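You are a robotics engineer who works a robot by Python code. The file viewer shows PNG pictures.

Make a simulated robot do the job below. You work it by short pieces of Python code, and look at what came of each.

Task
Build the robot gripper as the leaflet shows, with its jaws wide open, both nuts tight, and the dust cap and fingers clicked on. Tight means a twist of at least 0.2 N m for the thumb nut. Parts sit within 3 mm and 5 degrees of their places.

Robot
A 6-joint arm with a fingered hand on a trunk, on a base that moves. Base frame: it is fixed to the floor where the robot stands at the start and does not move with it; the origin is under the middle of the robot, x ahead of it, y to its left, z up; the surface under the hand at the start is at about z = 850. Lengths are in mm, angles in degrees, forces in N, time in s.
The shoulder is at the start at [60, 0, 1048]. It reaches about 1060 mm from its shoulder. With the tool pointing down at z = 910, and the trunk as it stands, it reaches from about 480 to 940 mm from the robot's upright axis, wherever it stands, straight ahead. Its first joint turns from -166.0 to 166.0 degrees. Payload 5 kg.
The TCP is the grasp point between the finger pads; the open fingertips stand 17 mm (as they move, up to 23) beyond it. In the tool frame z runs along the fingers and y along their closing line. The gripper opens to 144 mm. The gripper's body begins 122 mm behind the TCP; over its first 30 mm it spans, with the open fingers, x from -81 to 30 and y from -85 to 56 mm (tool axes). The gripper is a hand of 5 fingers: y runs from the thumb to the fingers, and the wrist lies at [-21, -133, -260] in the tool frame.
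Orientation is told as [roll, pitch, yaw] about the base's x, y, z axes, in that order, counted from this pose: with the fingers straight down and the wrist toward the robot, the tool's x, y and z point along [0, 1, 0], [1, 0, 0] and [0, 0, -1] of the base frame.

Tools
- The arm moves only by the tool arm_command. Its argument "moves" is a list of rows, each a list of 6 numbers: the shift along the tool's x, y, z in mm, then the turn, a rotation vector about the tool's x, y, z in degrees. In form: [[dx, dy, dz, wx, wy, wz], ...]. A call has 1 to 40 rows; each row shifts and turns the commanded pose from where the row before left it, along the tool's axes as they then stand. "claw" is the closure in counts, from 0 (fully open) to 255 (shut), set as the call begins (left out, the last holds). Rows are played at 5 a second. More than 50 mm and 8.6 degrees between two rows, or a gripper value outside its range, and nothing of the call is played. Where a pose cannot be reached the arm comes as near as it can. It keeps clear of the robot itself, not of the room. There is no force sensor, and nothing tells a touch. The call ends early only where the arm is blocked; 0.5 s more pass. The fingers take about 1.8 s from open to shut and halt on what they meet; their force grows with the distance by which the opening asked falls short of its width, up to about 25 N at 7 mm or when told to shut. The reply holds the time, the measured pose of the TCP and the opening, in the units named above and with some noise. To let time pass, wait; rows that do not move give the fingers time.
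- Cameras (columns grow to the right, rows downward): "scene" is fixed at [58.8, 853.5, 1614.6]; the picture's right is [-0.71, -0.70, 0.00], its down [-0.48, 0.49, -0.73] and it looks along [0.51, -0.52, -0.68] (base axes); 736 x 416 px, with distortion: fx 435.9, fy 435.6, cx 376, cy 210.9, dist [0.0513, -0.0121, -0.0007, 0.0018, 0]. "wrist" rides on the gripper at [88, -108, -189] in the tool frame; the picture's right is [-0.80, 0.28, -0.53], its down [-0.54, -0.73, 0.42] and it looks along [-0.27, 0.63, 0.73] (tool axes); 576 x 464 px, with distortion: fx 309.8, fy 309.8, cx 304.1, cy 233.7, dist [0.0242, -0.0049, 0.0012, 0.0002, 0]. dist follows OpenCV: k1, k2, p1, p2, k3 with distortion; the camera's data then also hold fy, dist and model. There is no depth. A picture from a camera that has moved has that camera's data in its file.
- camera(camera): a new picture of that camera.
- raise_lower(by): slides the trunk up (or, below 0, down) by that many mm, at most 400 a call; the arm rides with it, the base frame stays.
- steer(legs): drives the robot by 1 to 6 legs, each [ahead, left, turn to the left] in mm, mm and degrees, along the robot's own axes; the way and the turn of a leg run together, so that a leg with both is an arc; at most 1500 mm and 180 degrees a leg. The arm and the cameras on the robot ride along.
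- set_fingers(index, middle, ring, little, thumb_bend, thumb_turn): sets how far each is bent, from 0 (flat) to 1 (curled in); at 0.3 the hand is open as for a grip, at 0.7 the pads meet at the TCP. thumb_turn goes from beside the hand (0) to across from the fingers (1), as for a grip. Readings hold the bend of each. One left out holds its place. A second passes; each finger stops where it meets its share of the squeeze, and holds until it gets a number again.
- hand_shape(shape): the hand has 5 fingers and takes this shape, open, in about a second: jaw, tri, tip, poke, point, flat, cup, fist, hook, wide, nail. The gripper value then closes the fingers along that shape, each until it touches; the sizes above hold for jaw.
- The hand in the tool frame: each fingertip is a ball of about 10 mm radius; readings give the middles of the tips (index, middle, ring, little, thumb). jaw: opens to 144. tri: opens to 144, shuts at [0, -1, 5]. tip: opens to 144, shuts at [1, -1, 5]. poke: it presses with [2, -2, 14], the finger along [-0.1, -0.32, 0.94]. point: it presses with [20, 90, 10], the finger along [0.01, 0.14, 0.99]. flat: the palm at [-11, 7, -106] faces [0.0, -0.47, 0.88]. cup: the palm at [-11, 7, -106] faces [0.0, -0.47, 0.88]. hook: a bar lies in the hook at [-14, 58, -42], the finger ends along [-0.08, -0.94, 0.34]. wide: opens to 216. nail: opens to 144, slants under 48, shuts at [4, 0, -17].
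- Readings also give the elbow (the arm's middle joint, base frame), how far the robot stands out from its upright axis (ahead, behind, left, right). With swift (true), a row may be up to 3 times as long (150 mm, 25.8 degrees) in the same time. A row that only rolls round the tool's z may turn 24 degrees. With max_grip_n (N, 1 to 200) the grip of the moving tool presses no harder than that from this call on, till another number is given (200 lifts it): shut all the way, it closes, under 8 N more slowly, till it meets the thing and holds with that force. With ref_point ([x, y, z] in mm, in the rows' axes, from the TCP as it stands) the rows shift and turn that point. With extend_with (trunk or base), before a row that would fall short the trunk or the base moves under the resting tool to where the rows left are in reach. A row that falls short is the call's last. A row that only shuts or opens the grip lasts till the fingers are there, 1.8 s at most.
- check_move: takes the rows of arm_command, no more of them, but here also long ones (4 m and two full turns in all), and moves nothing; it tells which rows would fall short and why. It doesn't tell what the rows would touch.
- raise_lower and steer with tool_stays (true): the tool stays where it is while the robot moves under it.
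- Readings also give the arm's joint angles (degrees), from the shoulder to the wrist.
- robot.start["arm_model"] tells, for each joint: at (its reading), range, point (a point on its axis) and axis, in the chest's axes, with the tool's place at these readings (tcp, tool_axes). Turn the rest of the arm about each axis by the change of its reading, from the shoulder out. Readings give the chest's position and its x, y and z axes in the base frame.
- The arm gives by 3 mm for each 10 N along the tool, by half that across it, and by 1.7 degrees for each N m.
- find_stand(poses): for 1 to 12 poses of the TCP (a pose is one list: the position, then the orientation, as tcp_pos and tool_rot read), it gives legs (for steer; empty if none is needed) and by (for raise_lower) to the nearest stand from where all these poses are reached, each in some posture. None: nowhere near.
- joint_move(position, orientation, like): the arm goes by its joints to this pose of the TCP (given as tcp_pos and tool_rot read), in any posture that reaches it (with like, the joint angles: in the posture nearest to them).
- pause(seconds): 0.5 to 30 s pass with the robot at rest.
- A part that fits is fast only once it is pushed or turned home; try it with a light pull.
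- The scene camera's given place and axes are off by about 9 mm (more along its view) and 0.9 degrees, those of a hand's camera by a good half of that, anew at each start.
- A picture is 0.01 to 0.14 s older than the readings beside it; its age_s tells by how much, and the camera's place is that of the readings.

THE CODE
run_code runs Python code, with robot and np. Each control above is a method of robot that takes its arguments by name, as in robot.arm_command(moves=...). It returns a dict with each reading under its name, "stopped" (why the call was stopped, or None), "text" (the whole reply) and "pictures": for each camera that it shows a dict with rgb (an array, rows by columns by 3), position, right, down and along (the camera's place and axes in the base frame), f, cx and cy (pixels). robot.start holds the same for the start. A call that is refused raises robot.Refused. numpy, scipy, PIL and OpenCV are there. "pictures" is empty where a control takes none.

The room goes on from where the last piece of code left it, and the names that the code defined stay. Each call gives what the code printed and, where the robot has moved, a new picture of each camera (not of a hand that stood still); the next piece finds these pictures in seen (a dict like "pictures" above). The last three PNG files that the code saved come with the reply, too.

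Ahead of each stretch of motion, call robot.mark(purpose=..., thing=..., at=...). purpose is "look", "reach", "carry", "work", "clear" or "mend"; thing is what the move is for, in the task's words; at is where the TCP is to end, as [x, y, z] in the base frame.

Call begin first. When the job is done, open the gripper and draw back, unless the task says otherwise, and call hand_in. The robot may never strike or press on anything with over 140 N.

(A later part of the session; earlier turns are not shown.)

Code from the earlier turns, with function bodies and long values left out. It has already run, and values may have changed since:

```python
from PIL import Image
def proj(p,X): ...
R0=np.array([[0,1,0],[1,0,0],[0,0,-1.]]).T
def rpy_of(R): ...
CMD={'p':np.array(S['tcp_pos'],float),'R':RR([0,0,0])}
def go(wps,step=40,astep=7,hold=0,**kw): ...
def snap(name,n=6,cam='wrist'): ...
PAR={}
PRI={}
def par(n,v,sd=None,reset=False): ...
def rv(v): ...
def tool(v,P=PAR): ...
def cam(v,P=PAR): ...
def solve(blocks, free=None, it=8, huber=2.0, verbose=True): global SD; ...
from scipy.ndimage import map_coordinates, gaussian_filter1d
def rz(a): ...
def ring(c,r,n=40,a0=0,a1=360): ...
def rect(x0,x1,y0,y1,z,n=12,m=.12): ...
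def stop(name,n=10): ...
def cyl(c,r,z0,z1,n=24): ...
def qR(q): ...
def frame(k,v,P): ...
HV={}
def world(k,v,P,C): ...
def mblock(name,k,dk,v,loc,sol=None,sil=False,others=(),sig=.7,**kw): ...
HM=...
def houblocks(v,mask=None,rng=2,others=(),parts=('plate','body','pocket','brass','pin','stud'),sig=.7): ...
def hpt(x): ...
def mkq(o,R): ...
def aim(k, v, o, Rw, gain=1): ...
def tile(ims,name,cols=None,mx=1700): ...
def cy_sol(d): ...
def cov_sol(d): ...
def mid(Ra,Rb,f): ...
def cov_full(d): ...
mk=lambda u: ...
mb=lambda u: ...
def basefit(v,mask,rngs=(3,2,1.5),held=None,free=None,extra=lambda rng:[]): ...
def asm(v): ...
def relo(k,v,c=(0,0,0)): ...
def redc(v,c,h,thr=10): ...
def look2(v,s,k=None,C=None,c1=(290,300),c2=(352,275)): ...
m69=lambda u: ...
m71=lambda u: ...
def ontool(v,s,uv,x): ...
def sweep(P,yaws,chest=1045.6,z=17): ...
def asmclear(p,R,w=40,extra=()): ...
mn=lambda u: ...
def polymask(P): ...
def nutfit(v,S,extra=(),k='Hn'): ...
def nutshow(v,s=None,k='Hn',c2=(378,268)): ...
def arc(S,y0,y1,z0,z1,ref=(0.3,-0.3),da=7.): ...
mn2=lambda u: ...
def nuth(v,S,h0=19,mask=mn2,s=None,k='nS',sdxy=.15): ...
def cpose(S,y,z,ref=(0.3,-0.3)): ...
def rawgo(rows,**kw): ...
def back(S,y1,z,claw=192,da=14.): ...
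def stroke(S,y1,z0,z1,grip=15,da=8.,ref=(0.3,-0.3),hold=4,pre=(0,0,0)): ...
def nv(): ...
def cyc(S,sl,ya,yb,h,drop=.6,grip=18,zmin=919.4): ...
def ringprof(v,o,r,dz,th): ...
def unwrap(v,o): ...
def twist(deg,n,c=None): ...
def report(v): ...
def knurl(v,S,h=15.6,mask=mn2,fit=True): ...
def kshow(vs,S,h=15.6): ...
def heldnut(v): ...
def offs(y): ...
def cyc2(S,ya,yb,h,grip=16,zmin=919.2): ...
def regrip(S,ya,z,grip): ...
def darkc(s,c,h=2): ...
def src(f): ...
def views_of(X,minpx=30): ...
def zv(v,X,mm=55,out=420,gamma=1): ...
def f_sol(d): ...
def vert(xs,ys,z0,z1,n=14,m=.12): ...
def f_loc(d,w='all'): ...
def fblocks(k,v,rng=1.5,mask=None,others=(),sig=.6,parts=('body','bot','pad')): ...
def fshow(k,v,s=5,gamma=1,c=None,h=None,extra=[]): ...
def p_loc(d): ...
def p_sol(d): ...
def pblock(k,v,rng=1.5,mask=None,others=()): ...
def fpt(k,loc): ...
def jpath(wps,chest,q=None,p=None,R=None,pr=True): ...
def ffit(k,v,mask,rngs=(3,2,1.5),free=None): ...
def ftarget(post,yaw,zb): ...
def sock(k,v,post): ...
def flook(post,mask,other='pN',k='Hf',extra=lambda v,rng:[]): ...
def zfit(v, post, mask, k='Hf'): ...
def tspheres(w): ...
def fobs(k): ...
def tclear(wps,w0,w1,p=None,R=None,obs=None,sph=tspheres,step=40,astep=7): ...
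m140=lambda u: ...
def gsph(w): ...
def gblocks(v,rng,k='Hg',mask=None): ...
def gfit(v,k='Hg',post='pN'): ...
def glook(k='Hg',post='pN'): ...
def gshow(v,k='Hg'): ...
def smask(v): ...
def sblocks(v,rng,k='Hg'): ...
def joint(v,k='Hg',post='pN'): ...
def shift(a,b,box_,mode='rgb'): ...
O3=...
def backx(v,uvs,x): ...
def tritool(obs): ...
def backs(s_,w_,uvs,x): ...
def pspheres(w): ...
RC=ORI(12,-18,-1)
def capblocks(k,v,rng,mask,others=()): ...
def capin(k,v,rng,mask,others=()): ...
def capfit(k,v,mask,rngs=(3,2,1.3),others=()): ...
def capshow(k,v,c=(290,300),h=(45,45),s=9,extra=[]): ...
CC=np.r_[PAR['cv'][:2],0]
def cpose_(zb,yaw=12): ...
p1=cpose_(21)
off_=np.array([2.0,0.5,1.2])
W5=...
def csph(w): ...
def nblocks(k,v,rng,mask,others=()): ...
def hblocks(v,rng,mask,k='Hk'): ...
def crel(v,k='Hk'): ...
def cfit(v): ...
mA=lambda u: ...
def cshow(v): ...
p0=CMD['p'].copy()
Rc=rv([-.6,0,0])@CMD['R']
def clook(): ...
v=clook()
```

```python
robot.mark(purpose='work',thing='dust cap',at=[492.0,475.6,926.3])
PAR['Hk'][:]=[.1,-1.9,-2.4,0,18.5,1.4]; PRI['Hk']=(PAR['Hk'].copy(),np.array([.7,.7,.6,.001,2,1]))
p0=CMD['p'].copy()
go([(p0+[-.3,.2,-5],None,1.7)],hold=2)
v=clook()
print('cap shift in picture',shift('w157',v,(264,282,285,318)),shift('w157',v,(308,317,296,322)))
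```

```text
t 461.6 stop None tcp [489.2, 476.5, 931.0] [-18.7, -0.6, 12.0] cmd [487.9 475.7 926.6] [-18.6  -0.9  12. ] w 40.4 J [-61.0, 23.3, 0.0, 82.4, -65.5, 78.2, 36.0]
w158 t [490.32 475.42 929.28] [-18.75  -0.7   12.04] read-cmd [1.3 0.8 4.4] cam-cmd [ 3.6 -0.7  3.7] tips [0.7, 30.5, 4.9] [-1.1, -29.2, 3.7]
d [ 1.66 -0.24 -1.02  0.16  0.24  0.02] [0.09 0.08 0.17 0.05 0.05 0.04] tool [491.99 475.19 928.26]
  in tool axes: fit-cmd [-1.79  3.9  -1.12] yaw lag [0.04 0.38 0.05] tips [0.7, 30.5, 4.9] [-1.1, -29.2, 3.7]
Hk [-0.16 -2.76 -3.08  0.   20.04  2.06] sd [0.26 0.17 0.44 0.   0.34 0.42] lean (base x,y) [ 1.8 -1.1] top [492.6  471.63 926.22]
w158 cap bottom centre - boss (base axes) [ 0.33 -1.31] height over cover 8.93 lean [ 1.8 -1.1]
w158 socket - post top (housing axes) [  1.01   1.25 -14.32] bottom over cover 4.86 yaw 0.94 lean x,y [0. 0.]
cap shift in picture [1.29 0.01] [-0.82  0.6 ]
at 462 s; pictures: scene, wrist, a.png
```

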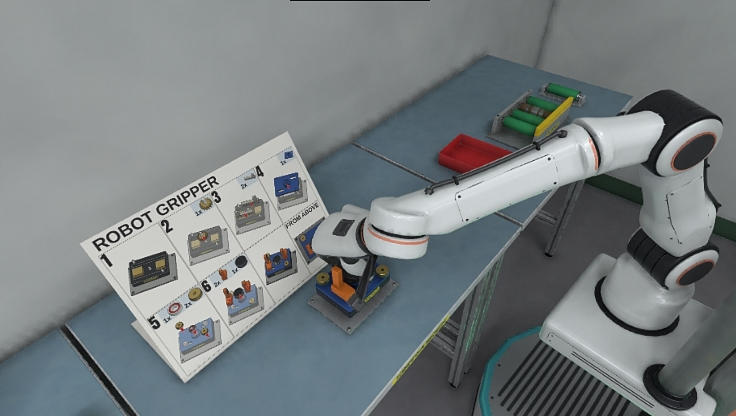

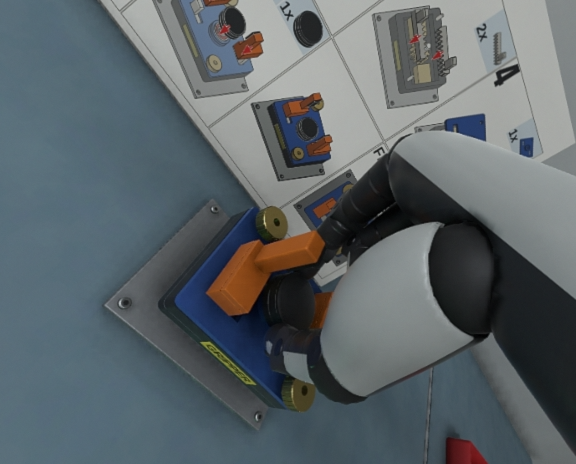

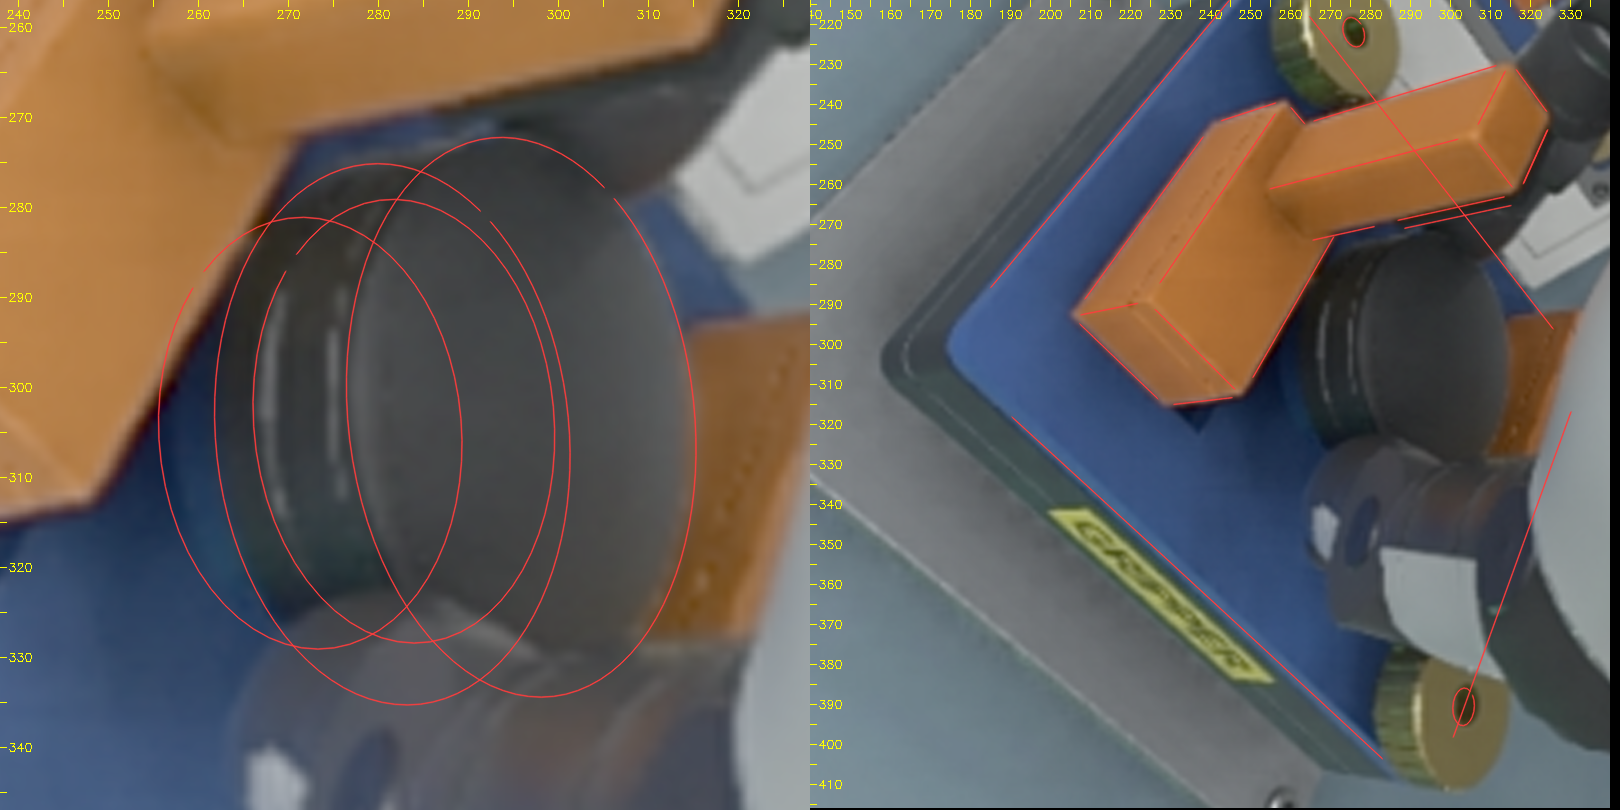

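```python
def capfit2(v,k='Hk'):
    PRI[k]=(np.array([.1,-1.9,-2.4,0,18.5,1.4]),np.array([.6,.8,.7,.001,6,1.2]))
    for rng in (2.5,2,1.5):
        B=capblocks(k,v,rng,HM['c1'],[('FA',f_sol(PAR['fd']))])+capin(k,v,rng,HM['c1'])+hl(k,v,rng)
        solve(B,free=[k],it=4,verbose=False)
    print(PAR[k].round(2),SD[k].round(2)); return crel(v)
# the two bright grooves as extra rings, calibrated on the level cap
def ridge(v,k,z,rng):
    C=ring((0,0,-z),21.7,360); X=world(k,v,PAR,[C])[0]; c=cam(v); uv=proj(c,X).reshape(-1,2); G=c['rgb'].astype(float).mean(2); out=[]
    for y in range(290,314,2):
        j=np.where(uv[:,0]<uv[:,0].mean())[0]; i=j[abs(uv[j,1]-y).argmin()]; xs=uv[i,0]+np.arange(-rng,rng+.01,.1)
        pr=np.mean([map_coordinates(G,[0*xs+uv[i,1]+d,xs],order=3) for d in(-.7,0,.7)],0); m=pr.argmax()
        if 0<m<len(xs)-1 and pr[m]-max(pr[0],pr[-1])>3: out.append((i,xs[m]))
    return C,out
def hl(k,v,rng):
    B=[]
    for n_,z in enumerate(GZ):
        C,out=ridge(v,k,z,rng)
        if not out: continue
        ii=[o[0] for o in out]; xx=np.array([o[1] for o in out])
        def f(P,C=C,ii=ii,xx=xx): o,R=frame(k,v,P); return (proj(cam(v,P),C[ii]@R.T+o).reshape(-1,2)[:,0]-xx)/.4
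        B.append(('hl%d'%n_,[k],f))
    return B
GZ=[2.5,8.7]
for it in range(3):
    res=[np.mean([np.mean(hl('cap',v_,2.5)[i][2](PAR))*.4 for v_ in('w153','w154')]) for i in(0,1)]; GZ=[g+r_/1.0 for g,r_ in zip(GZ,res)]
print(np.round(GZ,2),np.round(res,2))
for v_ in ('w155','w156','w157','w158'): capfit2(v_)
cshow('w158')
```

```text
[2.28 8.43] [-0.03 -0.01]
[ 0.48 -1.79 -2.24 -0.   17.95  1.54] [0.26 0.16 0.42 0.   0.3  0.39]
w155 cap bottom centre - boss (base axes) [  86.84 -355.85] height over cover -51.76 lean [0.6 0.2]
[ 0.07 -2.04 -2.77  0.   18.74  1.04] [0.26 0.16 0.43 0.   0.3  0.4 ]
w156 cap bottom centre - boss (base axes) [ 1.25 -1.22] height over cover 20.35 lean [ 0.5 -0.7]
[-0.2  -2.08 -2.9  -0.   18.44  2.56] [0.28 0.17 0.45 0.   0.32 0.46]
w157 cap bottom centre - boss (base axes) [ 0.63 -0.8 ] height over cover 13.29 lean [2.  0.6]
[-0.43 -2.65 -2.55 -0.   20.72  2.36] [0.27 0.18 0.45 0.   0.28 0.4 ]
w158 cap bottom centre - boss (base axes) [-0.1  -0.95] height over cover 9.4 lean [ 2.2 -1.8]
at 462 s; pictures: a.png
```

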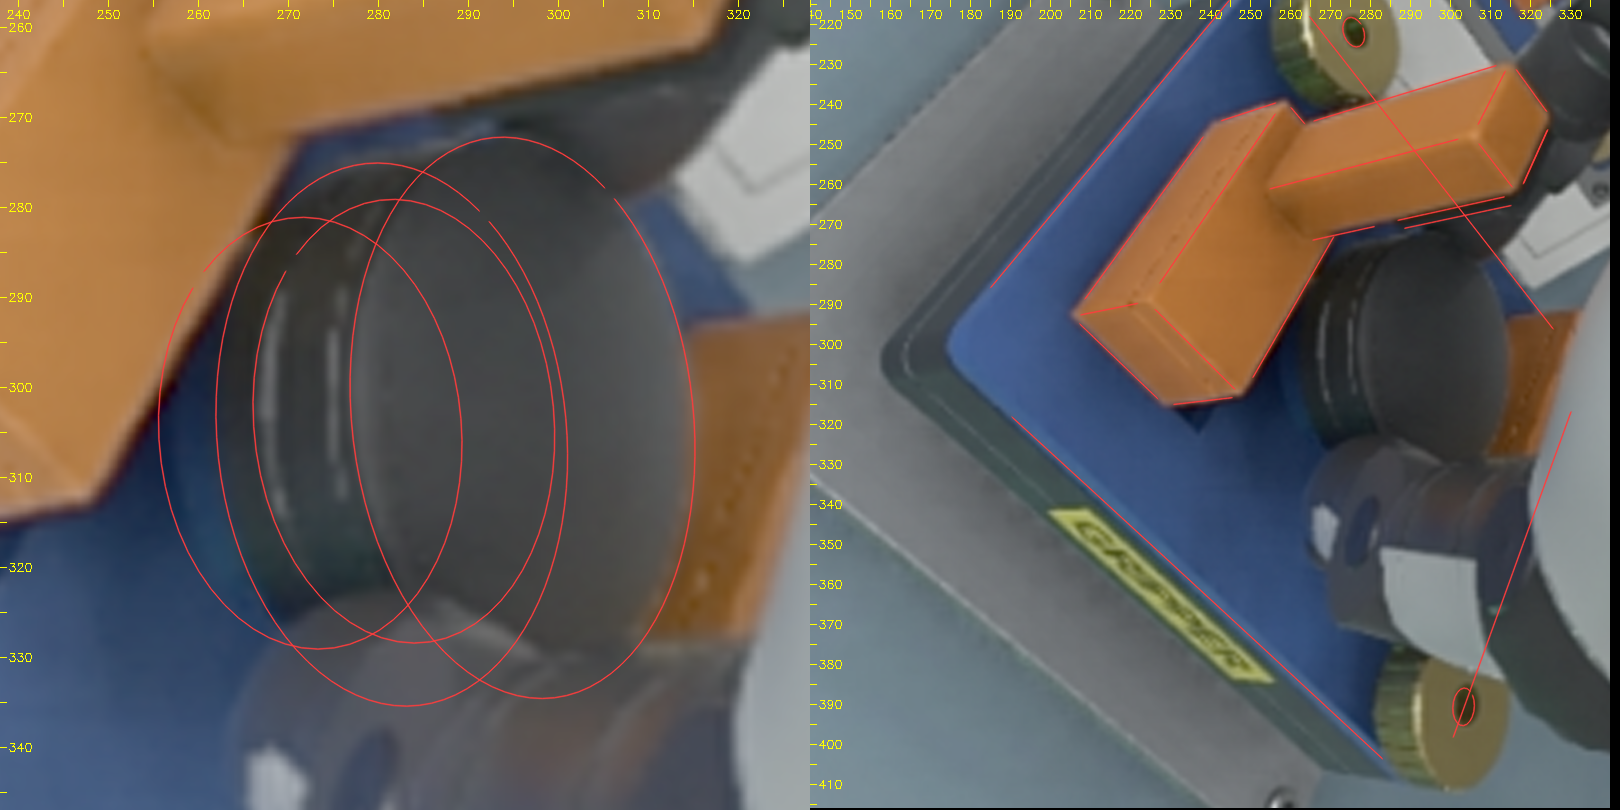

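```python
p0=CMD['p'].copy()
go([(p0+[-.4,1.4,0],None,.8),(p0+[-.4,1.4,-2.6],None,1.3)],hold=2)
def clook():
    v=nv(); stop(v); PAR['d_'+v][:]=PAR['d_w%d'%(int(v[1:])-1)]
    for rng in (3,2,1.5): solve(hblocks(v,rng,HM['c1']),free=['d_'+v],it=4,verbose=False)
    print('d',PAR['d_'+v].round(2),'tool',tool(v)[0].round(2)); report(v); capfit2(v); cshow(v); return v
v=clook()
```

```text
t 463.3 stop None tcp [488.6, 480.0, 927.4] [-18.7, -0.7, 12.0] cmd [487.5 477.1 924. ] [-18.6  -0.9  12. ] w 38.4 J [-61.2, 23.7, 0.0, 82.2, -65.6, 78.1, 36.3]
w159 t [489.79 478.22 926.12] [-18.82  -0.61  12.12] read-cmd [1.1 2.9 3.4] cam-cmd [3.3 1.4 3. ] tips [-0.3, 30.8, 4.7] [-1.1, -29.2, 3.7]
d [ 1.89 -0.94 -0.25  0.18  0.25  0.  ] tool [491.68 477.28 925.87]
  in tool axes: fit-cmd [-1.25  4.13 -1.53] yaw lag [-0.01  0.47  0.11] tips [-0.3, 30.8, 4.7] [-1.1, -29.2, 3.7]
[-0.25 -3.82 -2.23 -0.   17.6   1.85] [0.28 0.23 0.49 0.   0.33 0.48]
w159 cap bottom centre - boss (base axes) [ 0.23 -0.54] height over cover 7.68 lean [1.2 1.3]
at 463 s; pictures: scene, wrist, a.png
```

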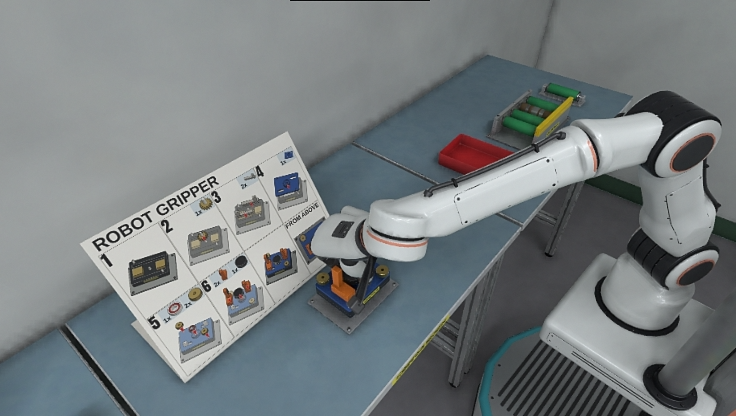

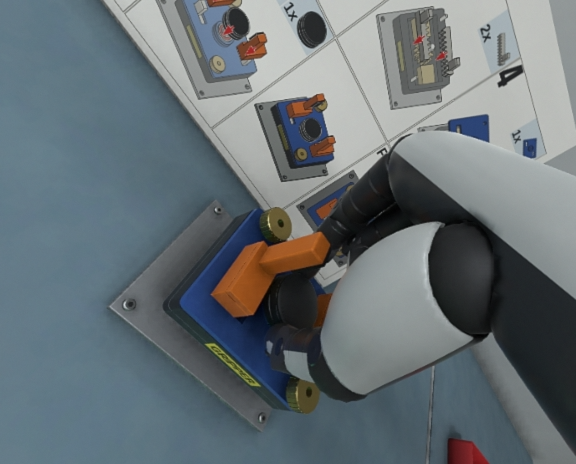

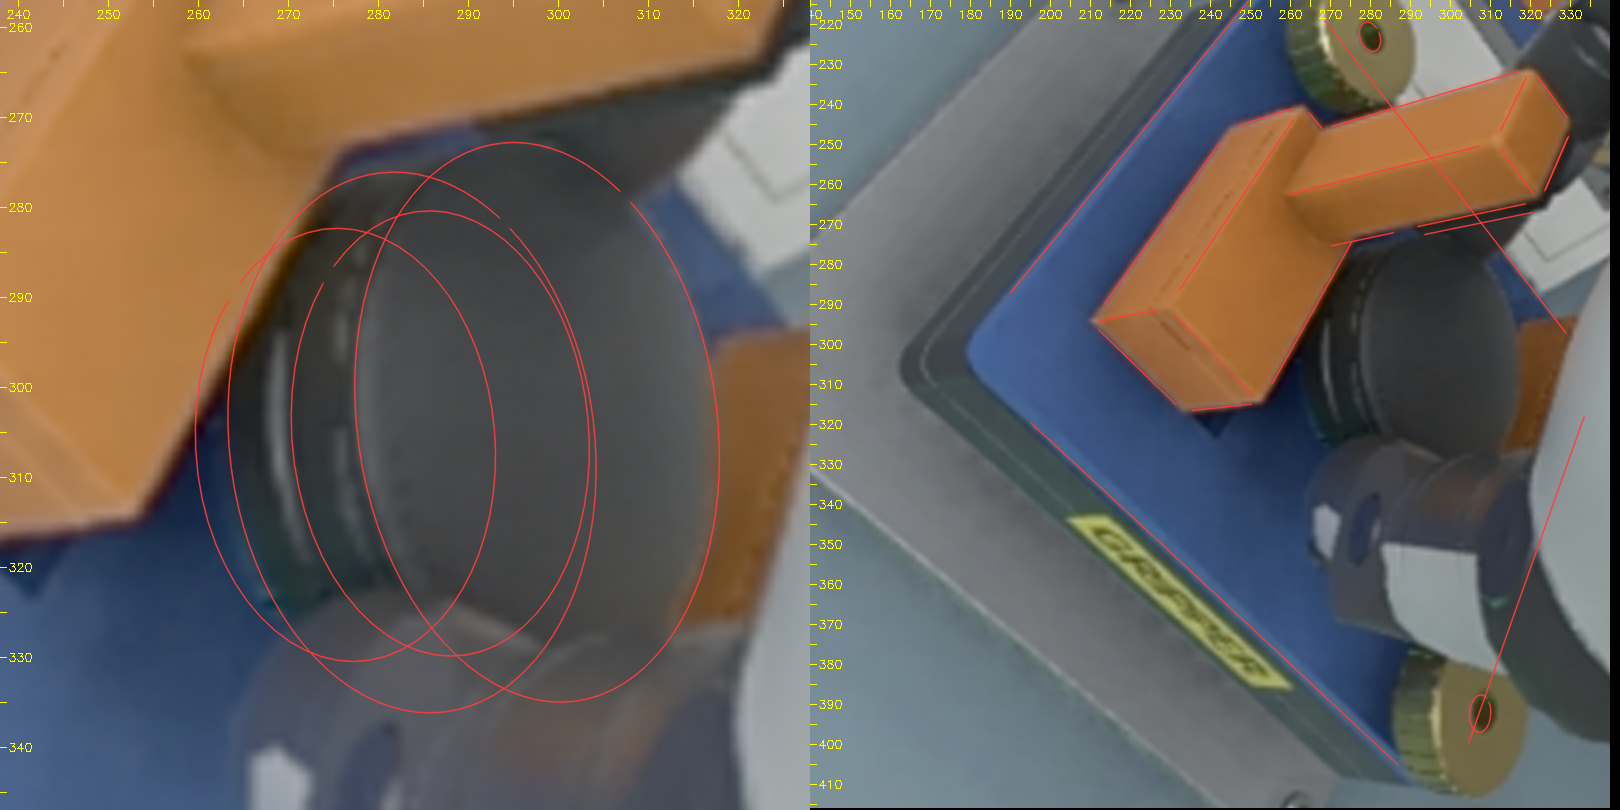

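```python
p0=CMD['p'].copy()
go([(p0+[0,-.9,-1.2],None,2)],max_grip_n=22)
go([(p0+[0,-.9,-7.2],None,2)],hold=3)
v=clook()
```

```text
t 464.0 stop None tcp [489.2, 478.7, 927.4] [-18.7, -0.7, 12.1] cmd [487.5 476.2 922.8] [-18.6  -0.9  12. ] w 38.6 J [-61.0, 23.7, 0.0, 82.3, -65.5, 77.9, 36.4]
t 465.3 stop None tcp [489.0, 478.9, 925.4] [-18.7, -0.9, 12.2] cmd [487.5 476.2 916.8] [-18.6  -0.9  12. ] w 38.5 J [-61.1, 23.6, 0.0, 82.8, -65.6, 77.4, 37.0]
w160 t [489.67 477.65 922.37] [-18.69  -0.8   12.23] read-cmd [1.5 2.7 8.6] cam-cmd [2.6 2.6 8.1] tips [-0.1, 28.8, 4.9] [-0.9, -27.5, 4.3]
d [ 2.12 -0.76  0.98  0.17  0.25 -0.01] tool [491.79 476.89 923.35]
  in tool axes: fit-cmd [-2.27  4.4  -6.11] yaw lag [0.12 0.29 0.21] tips [-0.1, 28.8, 4.9] [-0.9, -27.5, 4.3]
[ 0.18 -4.85 -1.   -0.   16.78  0.59] [0.28 0.21 0.47 0.   0.32 0.45]
w160 cap bottom centre - boss (base axes) [ 1.25 -1.5 ] height over cover 6.64 lean [-0.4  1.7]
at 465 s; pictures: scene, wrist, a.png
```

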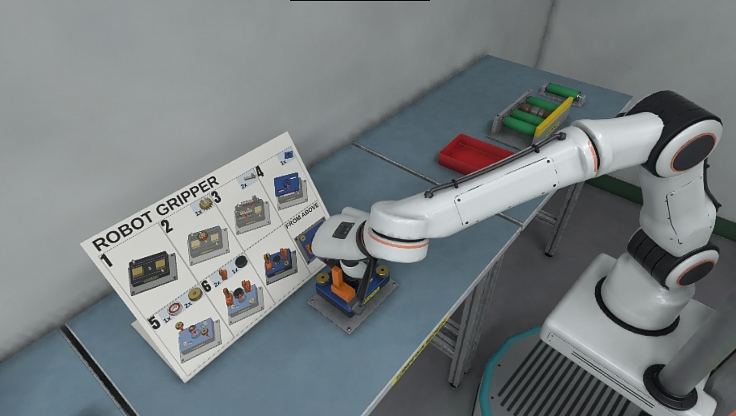

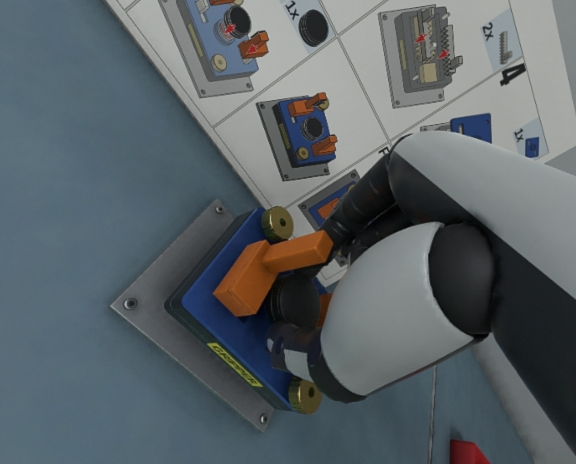

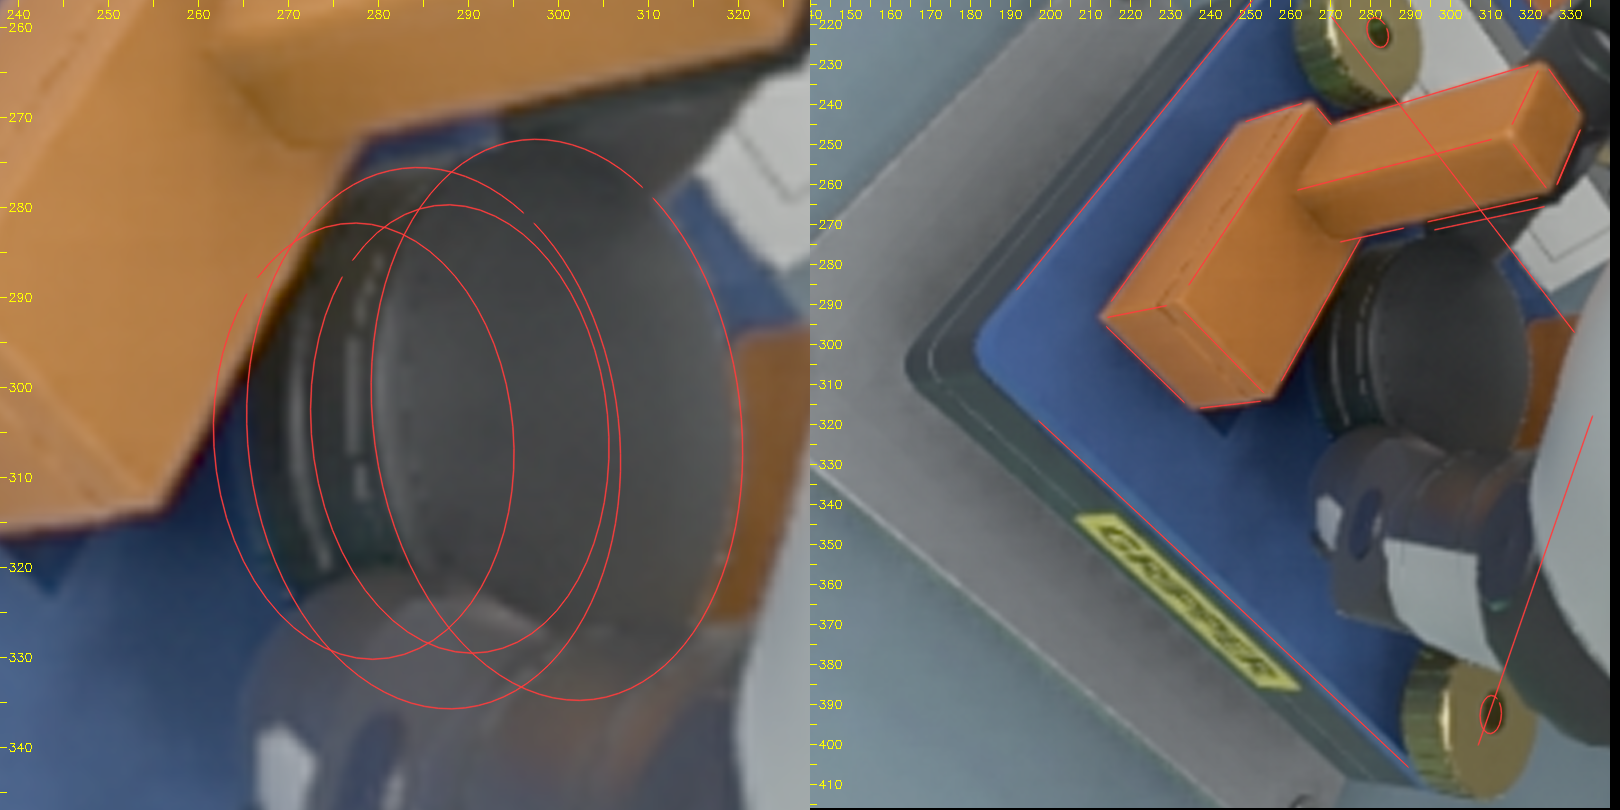

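```python
def capw(v,xy=(.5,-.7)):
    par('CP',np.r_[CC[:2]+xy,903.4+21,0,0,0],[.02,.02,3,.001,2,2],reset=True)
    for rng in (2.5,2,1.5):
        B=capblocks('CP',v,rng,HM['c1'],[('FA',f_sol(PAR['fd']))])+hl('CP',v,rng); solve(B,free=['CP'],it=4,verbose=False)
    print(v,'cap top over cover',round(PAR['CP'][2]-903.4,2),'lean',np.degrees(qR(PAR['CP'])[:2,2]).round(1))
capw('w159'); capw('w160')
p0=CMD['p'].copy()
robot.mark(purpose='work',thing='dust cap',at=[491.8,476.8,928.0])
go([(np.r_[p0[:2],922.5],None,3)])
go([(np.r_[p0[:2],928.3],None,1.5)],hold=1,max_grip_n=6)
v=nv(); stop(v); PAR['d_'+v][:]=PAR['d_w158']
for rng in (3,2,1.5): solve(hblocks(v,rng,HM['c1']),free=['d_'+v],it=4,verbose=False)
print('d',PAR['d_'+v].round(2),'tool',tool(v)[0].round(2)); report(v); capw(v)
tile([capshow('CP',v_,c=(290,302),h=(45,45),s=9) for v_ in ('w160',v)],'a.png')
```

```text
w159 cap top over cover 21.31 lean [0.9 1.1]
w160 cap top over cover 21.23 lean [-0.4  1.2]
t 466.0 stop None tcp [487.9, 479.5, 926.0] [-18.7, -0.7, 12.0] cmd [487.5 476.2 922.5] [-18.6  -0.9  12. ] w 38.4 J [-61.1, 23.7, 0.0, 82.3, -65.5, 78.0, 36.4]
t 467.5 stop None tcp [489.0, 478.3, 931.0] [-18.7, -0.6, 12.0] cmd [487.5 476.2 928.3] [-18.6  -0.9  12. ] w 39.5 J [-61.0, 23.4, 0.0, 82.2, -65.5, 78.2, 35.9]
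w161 t [490.13 476.79 929.7 ] [-18.76  -0.56  12.12] read-cmd [1.5 2.1 2.7] cam-cmd [4.  0.6 1.5] tips [0.5, 30.7, 5.5] [0.0, -28.9, 4.3]
d [ 2.51 -1.26 -0.83  0.18  0.2  -0.01] tool [492.64 475.53 928.87]
  in tool axes: fit-cmd [-1.8   4.89  0.04] yaw lag [0.04 0.48 0.1 ] tips [0.5, 30.7, 5.5] [0.0, -28.9, 4.3]
w161 cap top over cover 21.95 lean [-4.2  2.9]
at 467 s; pictures: scene, wrist, a.png
```

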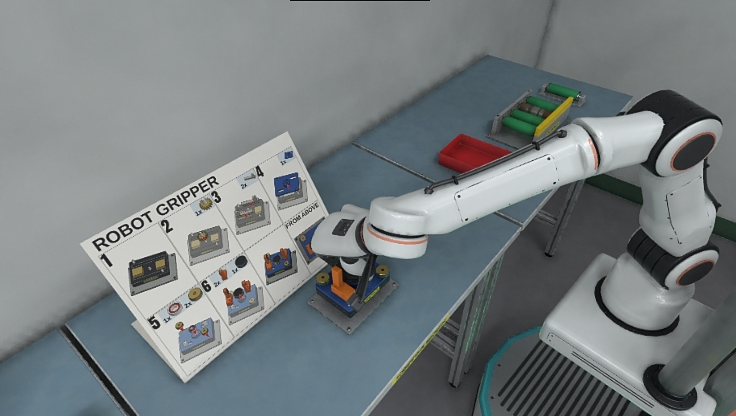

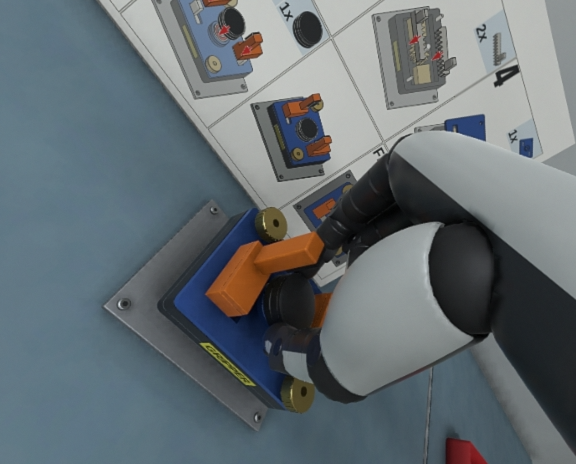

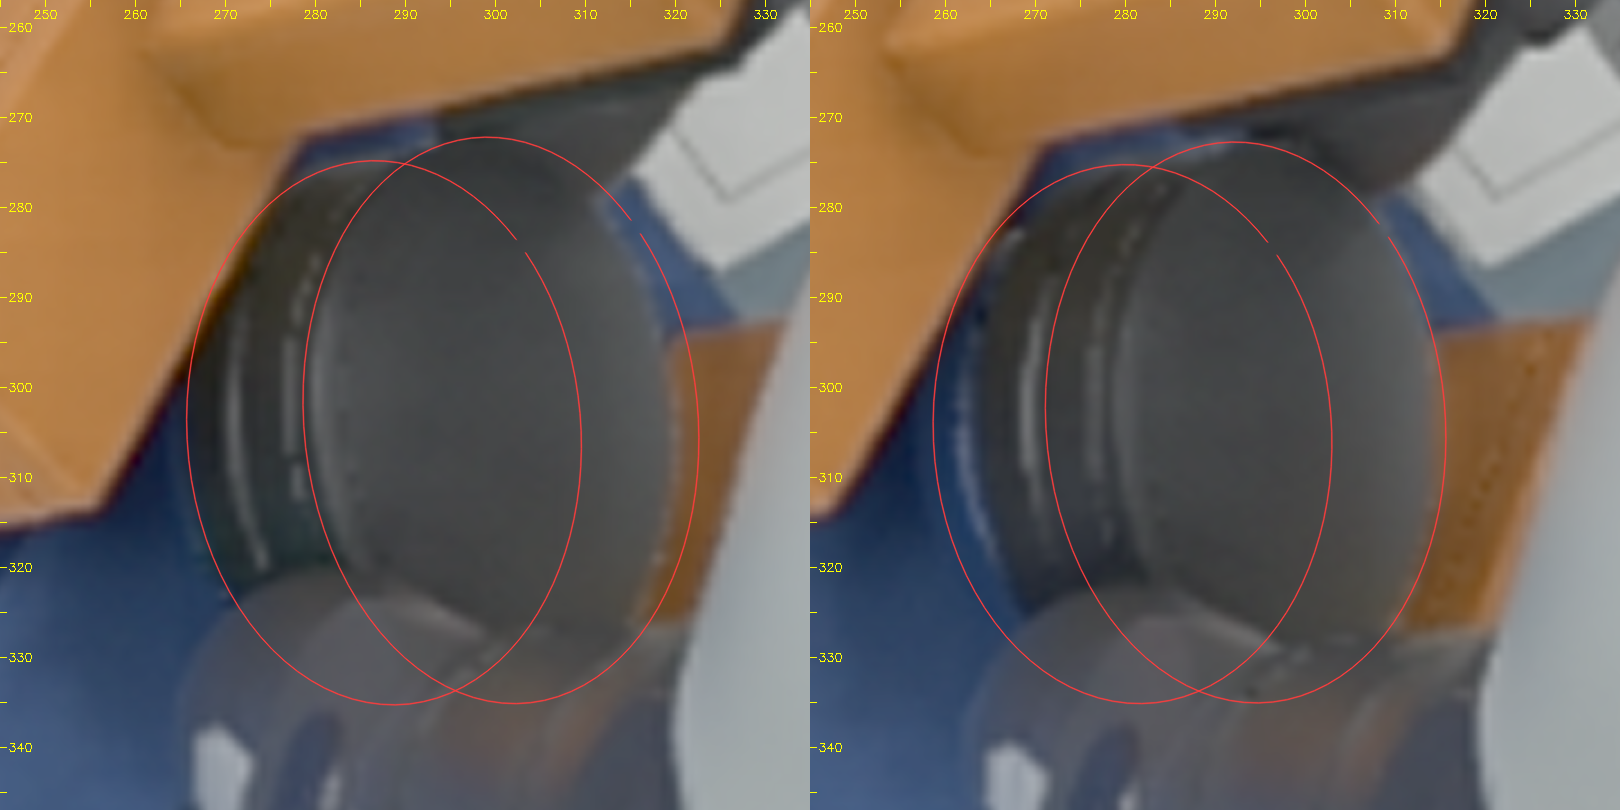

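```python
robot.mark(purpose='mend',thing='dust cap',at=[492.5,475.4,938.0])
p0=CMD['p'].copy()
go([(p0+[0,0,1],None,2),(p0+[0,0,9.5],None,3)],hold=1,max_grip_n=10)
v=nv(); stop(v); PAR['d_'+v][:]=PAR['d_w157']
for rng in (3,2,1.5): solve(hblocks(v,rng,HM['c1']),free=['d_'+v],it=4,verbose=False)
print('d',PAR['d_'+v].round(2),'tool',tool(v)[0].round(2)); report(v)
PAR['Hk'][:]=[-.2,-2.8,-2.8,0,24,1.4]
Image.fromarray(capshow('Hk',v,c=(288,302),h=(50,45),s=10)).save('a.png')
```

```text
t 468.8 stop None tcp [487.4, 476.3, 941.7] [-18.7, -0.7, 12.0] cmd [487.5 476.2 937.8] [-18.6  -0.9  12. ] w 38.4 J [-61.1, 22.8, 0.0, 81.5, -65.5, 79.5, 34.6]
w162 t [489.22 475.18 940.24] [-18.81  -0.66  12.02] read-cmd [-0.1  0.1  3.9] cam-cmd [ 2.8 -2.2  3.4] tips [0.5, 30.7, 5.5] [0.0, -28.9, 4.3]
d [ 1.95 -0.6  -0.8   0.16  0.18  0.01] tool [491.17 474.59 939.44]
  in tool axes: fit-cmd [-2.72  3.26 -0.78] yaw lag [-0.03  0.36  0.01] tips [0.5, 30.7, 5.5] [0.0, -28.9, 4.3]
at 469 s; pictures: scene, wrist, a.png
```

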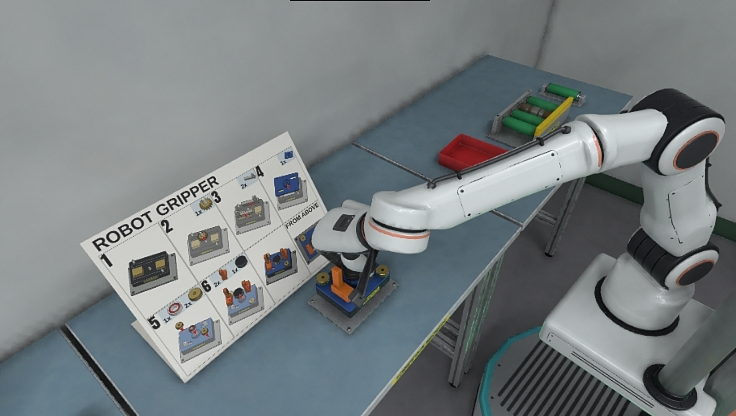

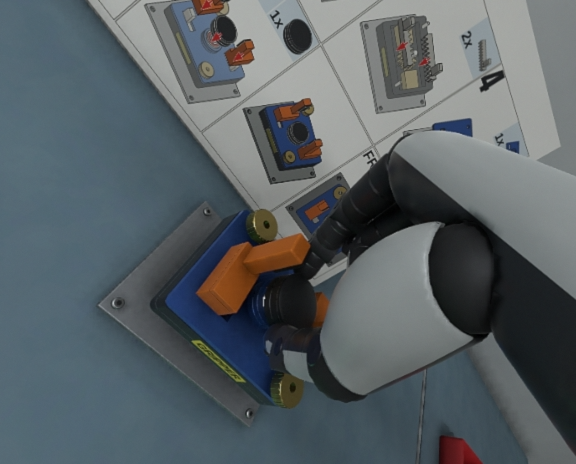

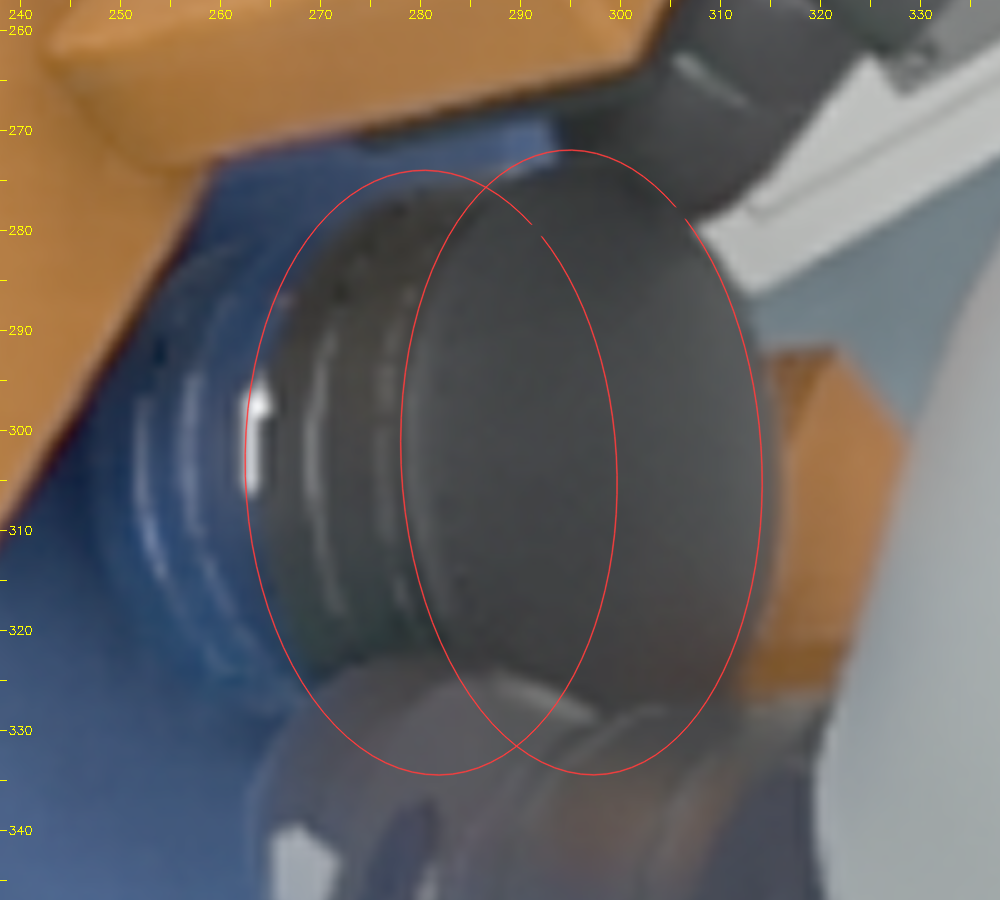

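```python
def capfit3(v,pri,sd,k='Hk'):
    PRI[k]=(np.array(pri,float),np.array(sd,float))
    for rng in (2.5,2,1.3):
        B=capblocks(k,v,rng,lambda u:HM['c1'](u) and not(258<u[0]<268 and 293<u[1]<309),[('FA',f_sol(PAR['fd']))])+capin(k,v,rng,HM['c1'])+hl(k,v,rng)
        solve(B,free=[k],it=4,verbose=False)
    print(PAR[k].round(2),SD[k].round(2)); return crel(v)
CAPX=[288,284,318]
PAR['Hk'][:]=[0,-3.8,-2.6,0,23,2]
capfit3('w162',[0.1,-3,-2.6,0,22,1.4],[.6,2,1.5,.001,6,2])
im1=capshow('Hk','w162',c=(288,302),h=(45,42),s=9); keep=PAR['Hk'].copy()
PAR['Hk'][:]=[0,-2,-2.6,0,18.5,1.4]; capfit3('w156',[0.1,-3,-2.6,0,22,1.4],[.6,2,1.5,.001,6,2]); im0=capshow('Hk','w156',c=(288,302),h=(45,42),s=9)
PAR['Hk'][:]=keep; tile([im0,im1],'a.png')
```

```text
[-0.26 -3.95 -2.79  0.   21.53  0.78] [0.35 0.22 0.57 0.   0.3  0.4 ]
w162 cap bottom centre - boss (base axes) [-0.15 -2.53] height over cover 20.76 lean [ 0.9 -2.8]
[ 0.06 -2.08 -2.83  0.   18.77  1.04] [0.32 0.21 0.54 0.   0.33 0.43]
w156 cap bottom centre - boss (base axes) [ 1.25 -1.27] height over cover 20.3 lean [ 0.5 -0.8]
at 469 s; pictures: a.png
```

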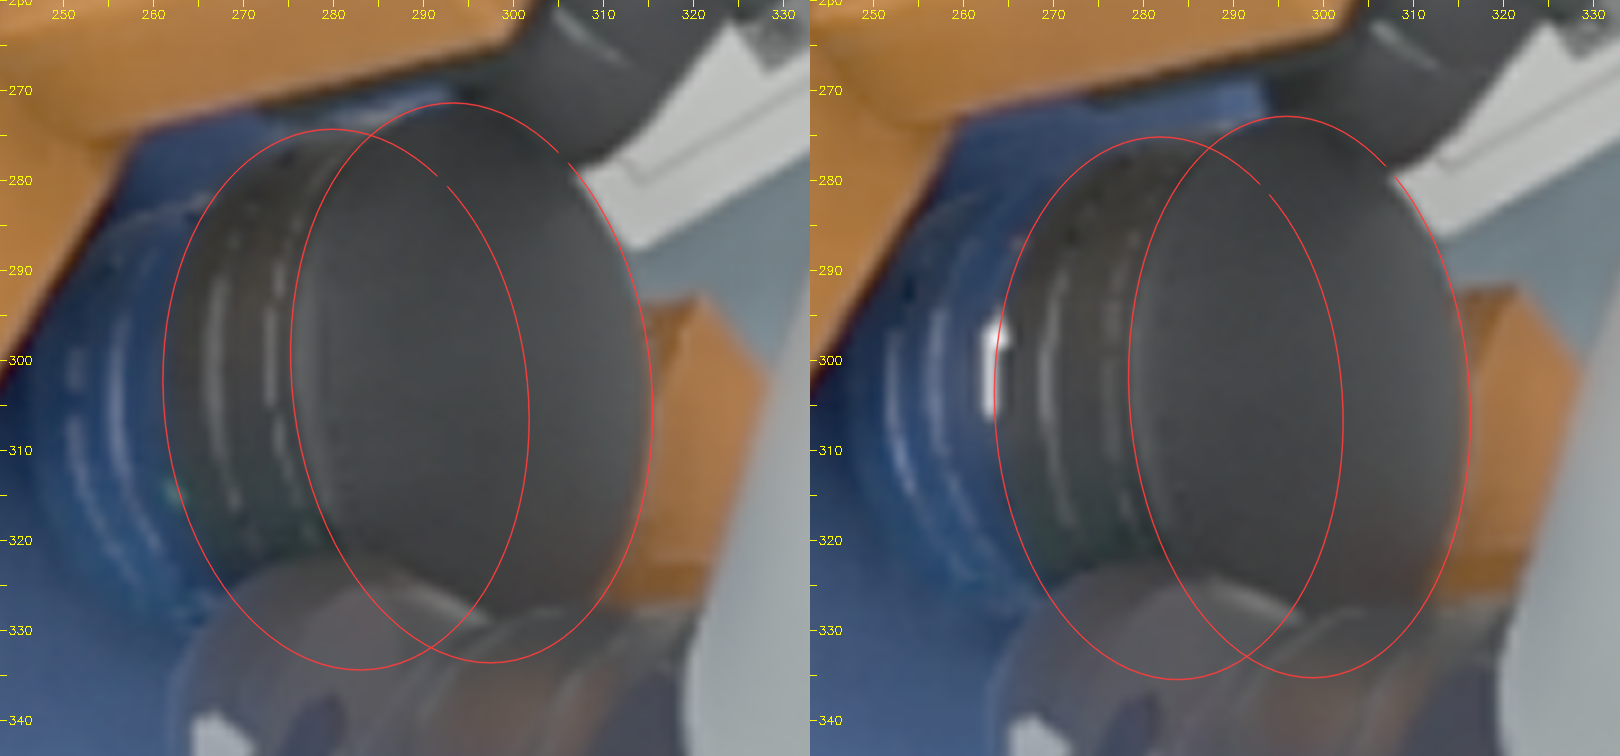

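```python
o,Rw=frame('Hk','w162',PAR); yw=mkq(o,Rw)[3]
pc,Rc=aim('Hk','w162',np.r_[CC[:2]+[.2,-.2],903.4+13.5+13.9],rz(yw)); Rc=mid(CMD['R'],Rc,.9); print(pc,rpy_of(Rc))
go([(pc+[0,0,3],Rc,5),(pc,Rc,3)],hold=2)
def clook(pri=[-.2,-3.95,-2.8,0,21.5,1.0],sd=[.6,1,.7,.001,4,1.2]):
    v=nv(); stop(v); PAR['d_'+v][:]=PAR['d_w%d'%(int(v[1:])-1)]
    for rng in (3,2,1.5): solve(hblocks(v,rng,HM['c1']),free=['d_'+v],it=4,verbose=False)
    print('d',PAR['d_'+v].round(2),'tool',tool(v)[0].round(2)); report(v); capfit3(v,pri,sd); cshow(v); return v
v=clook()
```

```text
[487.62850882 479.26452477 930.31817302] [-21.21235128  -1.1032898   12.05493955]
t 469.9 stop None tcp [487.8, 480.5, 935.2] [-21.4, -1.0, 12.1] cmd [487.6 479.3 930.3] [-21.2  -1.1  12.1] w 38.4 J [-62.0, 25.1, 0.0, 79.7, -68.1, 82.0, 33.7]
w163 t [489.47 479.63 933.2 ] [-21.36  -0.87  12.12] read-cmd [0.2 1.2 4.9] cam-cmd [3.  0.7 3.8] tips [0.5, 30.7, 5.5] [0.0, -28.9, 4.3]
d [ 1.79 -1.68 -0.    0.19  0.22 -0.01] tool [491.26 477.95 933.2 ]
  in tool axes: fit-cmd [-2.93  3.31 -1.91] yaw lag [0.09 0.41 0.06] tips [0.5, 30.7, 5.5] [0.0, -28.9, 4.3]
[-0.37 -4.19 -2.77  0.   20.82  0.44] [0.3  0.19 0.48 0.   0.33 0.46]
w163 cap bottom centre - boss (base axes) [ 0.18 -0.21] height over cover 14.82 lean [-0.3  0.2]
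at 470 s; pictures: scene, wrist, a.png
```

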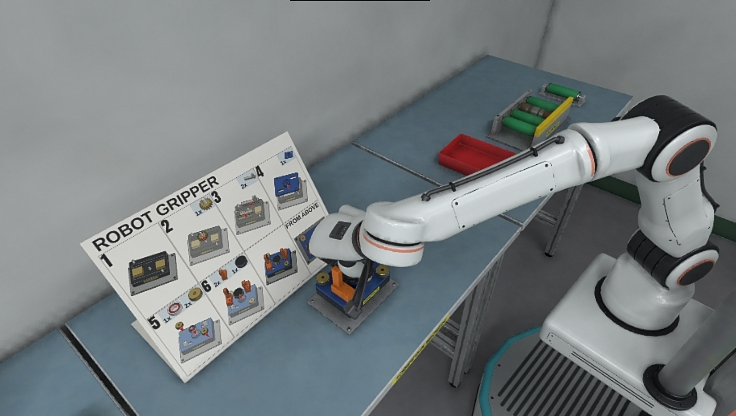

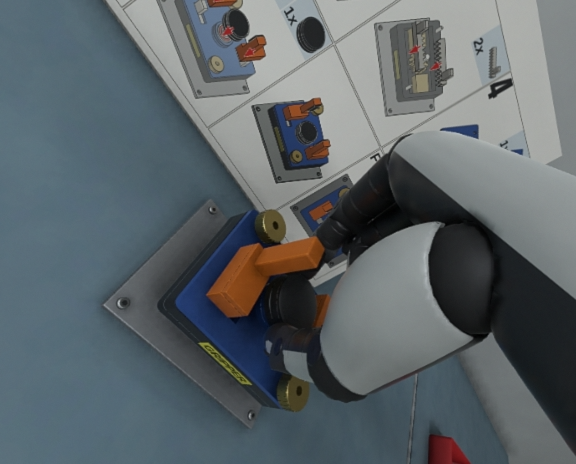

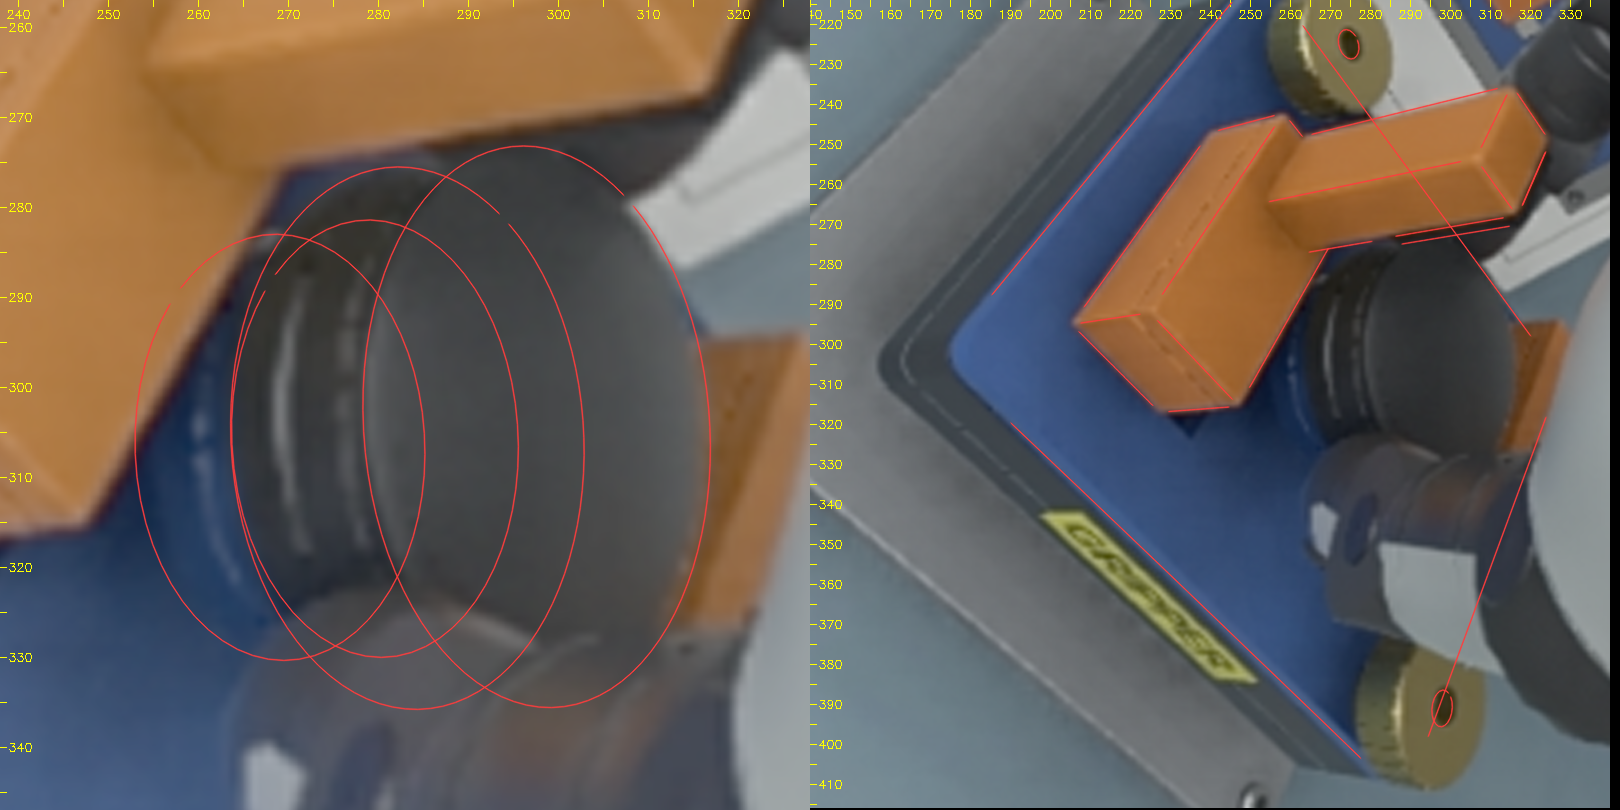

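```python
p0=CMD['p'].copy()
robot.mark(purpose='mend',thing='dust cap',at=[491.3,478.0,925.5])
go([(p0+[0,0,-8.3],None,2.1)],hold=2)
v=clook(); capw(v)
```

```text
t 471.6 stop None tcp [487.3, 481.1, 926.4] [-21.4, -1.0, 12.1] cmd [487.6 479.3 922. ] [-21.2  -1.1  12.1] w 39.3 J [-62.1, 25.4, 0.0, 80.5, -68.1, 81.1, 34.9]
w164 t [489.12 479.58 925.48] [-21.51  -1.    12.07] read-cmd [-0.3  1.8  4.4] cam-cmd [2.4 0.  6. ] tips [-1.2, 30.2, 4.9] [-1.3, -28.9, 3.8]
d [ 1.95 -1.11 -0.27  0.21  0.3   0.02] tool [491.08 478.47 925.21]
  in tool axes: fit-cmd [-2.54  3.25 -2.39] yaw lag [-0.03  0.36  0.03] tips [-1.2, 30.2, 4.9] [-1.3, -28.9, 3.8]
[-0.08 -5.28 -2.13  0.   20.15  1.02] [0.29 0.25 0.52 0.   0.32 0.46]
w164 cap bottom centre - boss (base axes) [ 0.35 -0.61] height over cover 7.84 lean [0.  1.1]
w164 cap top over cover 21.44 lean [-0.4  1. ]
at 472 s; pictures: scene, wrist, a.png
```

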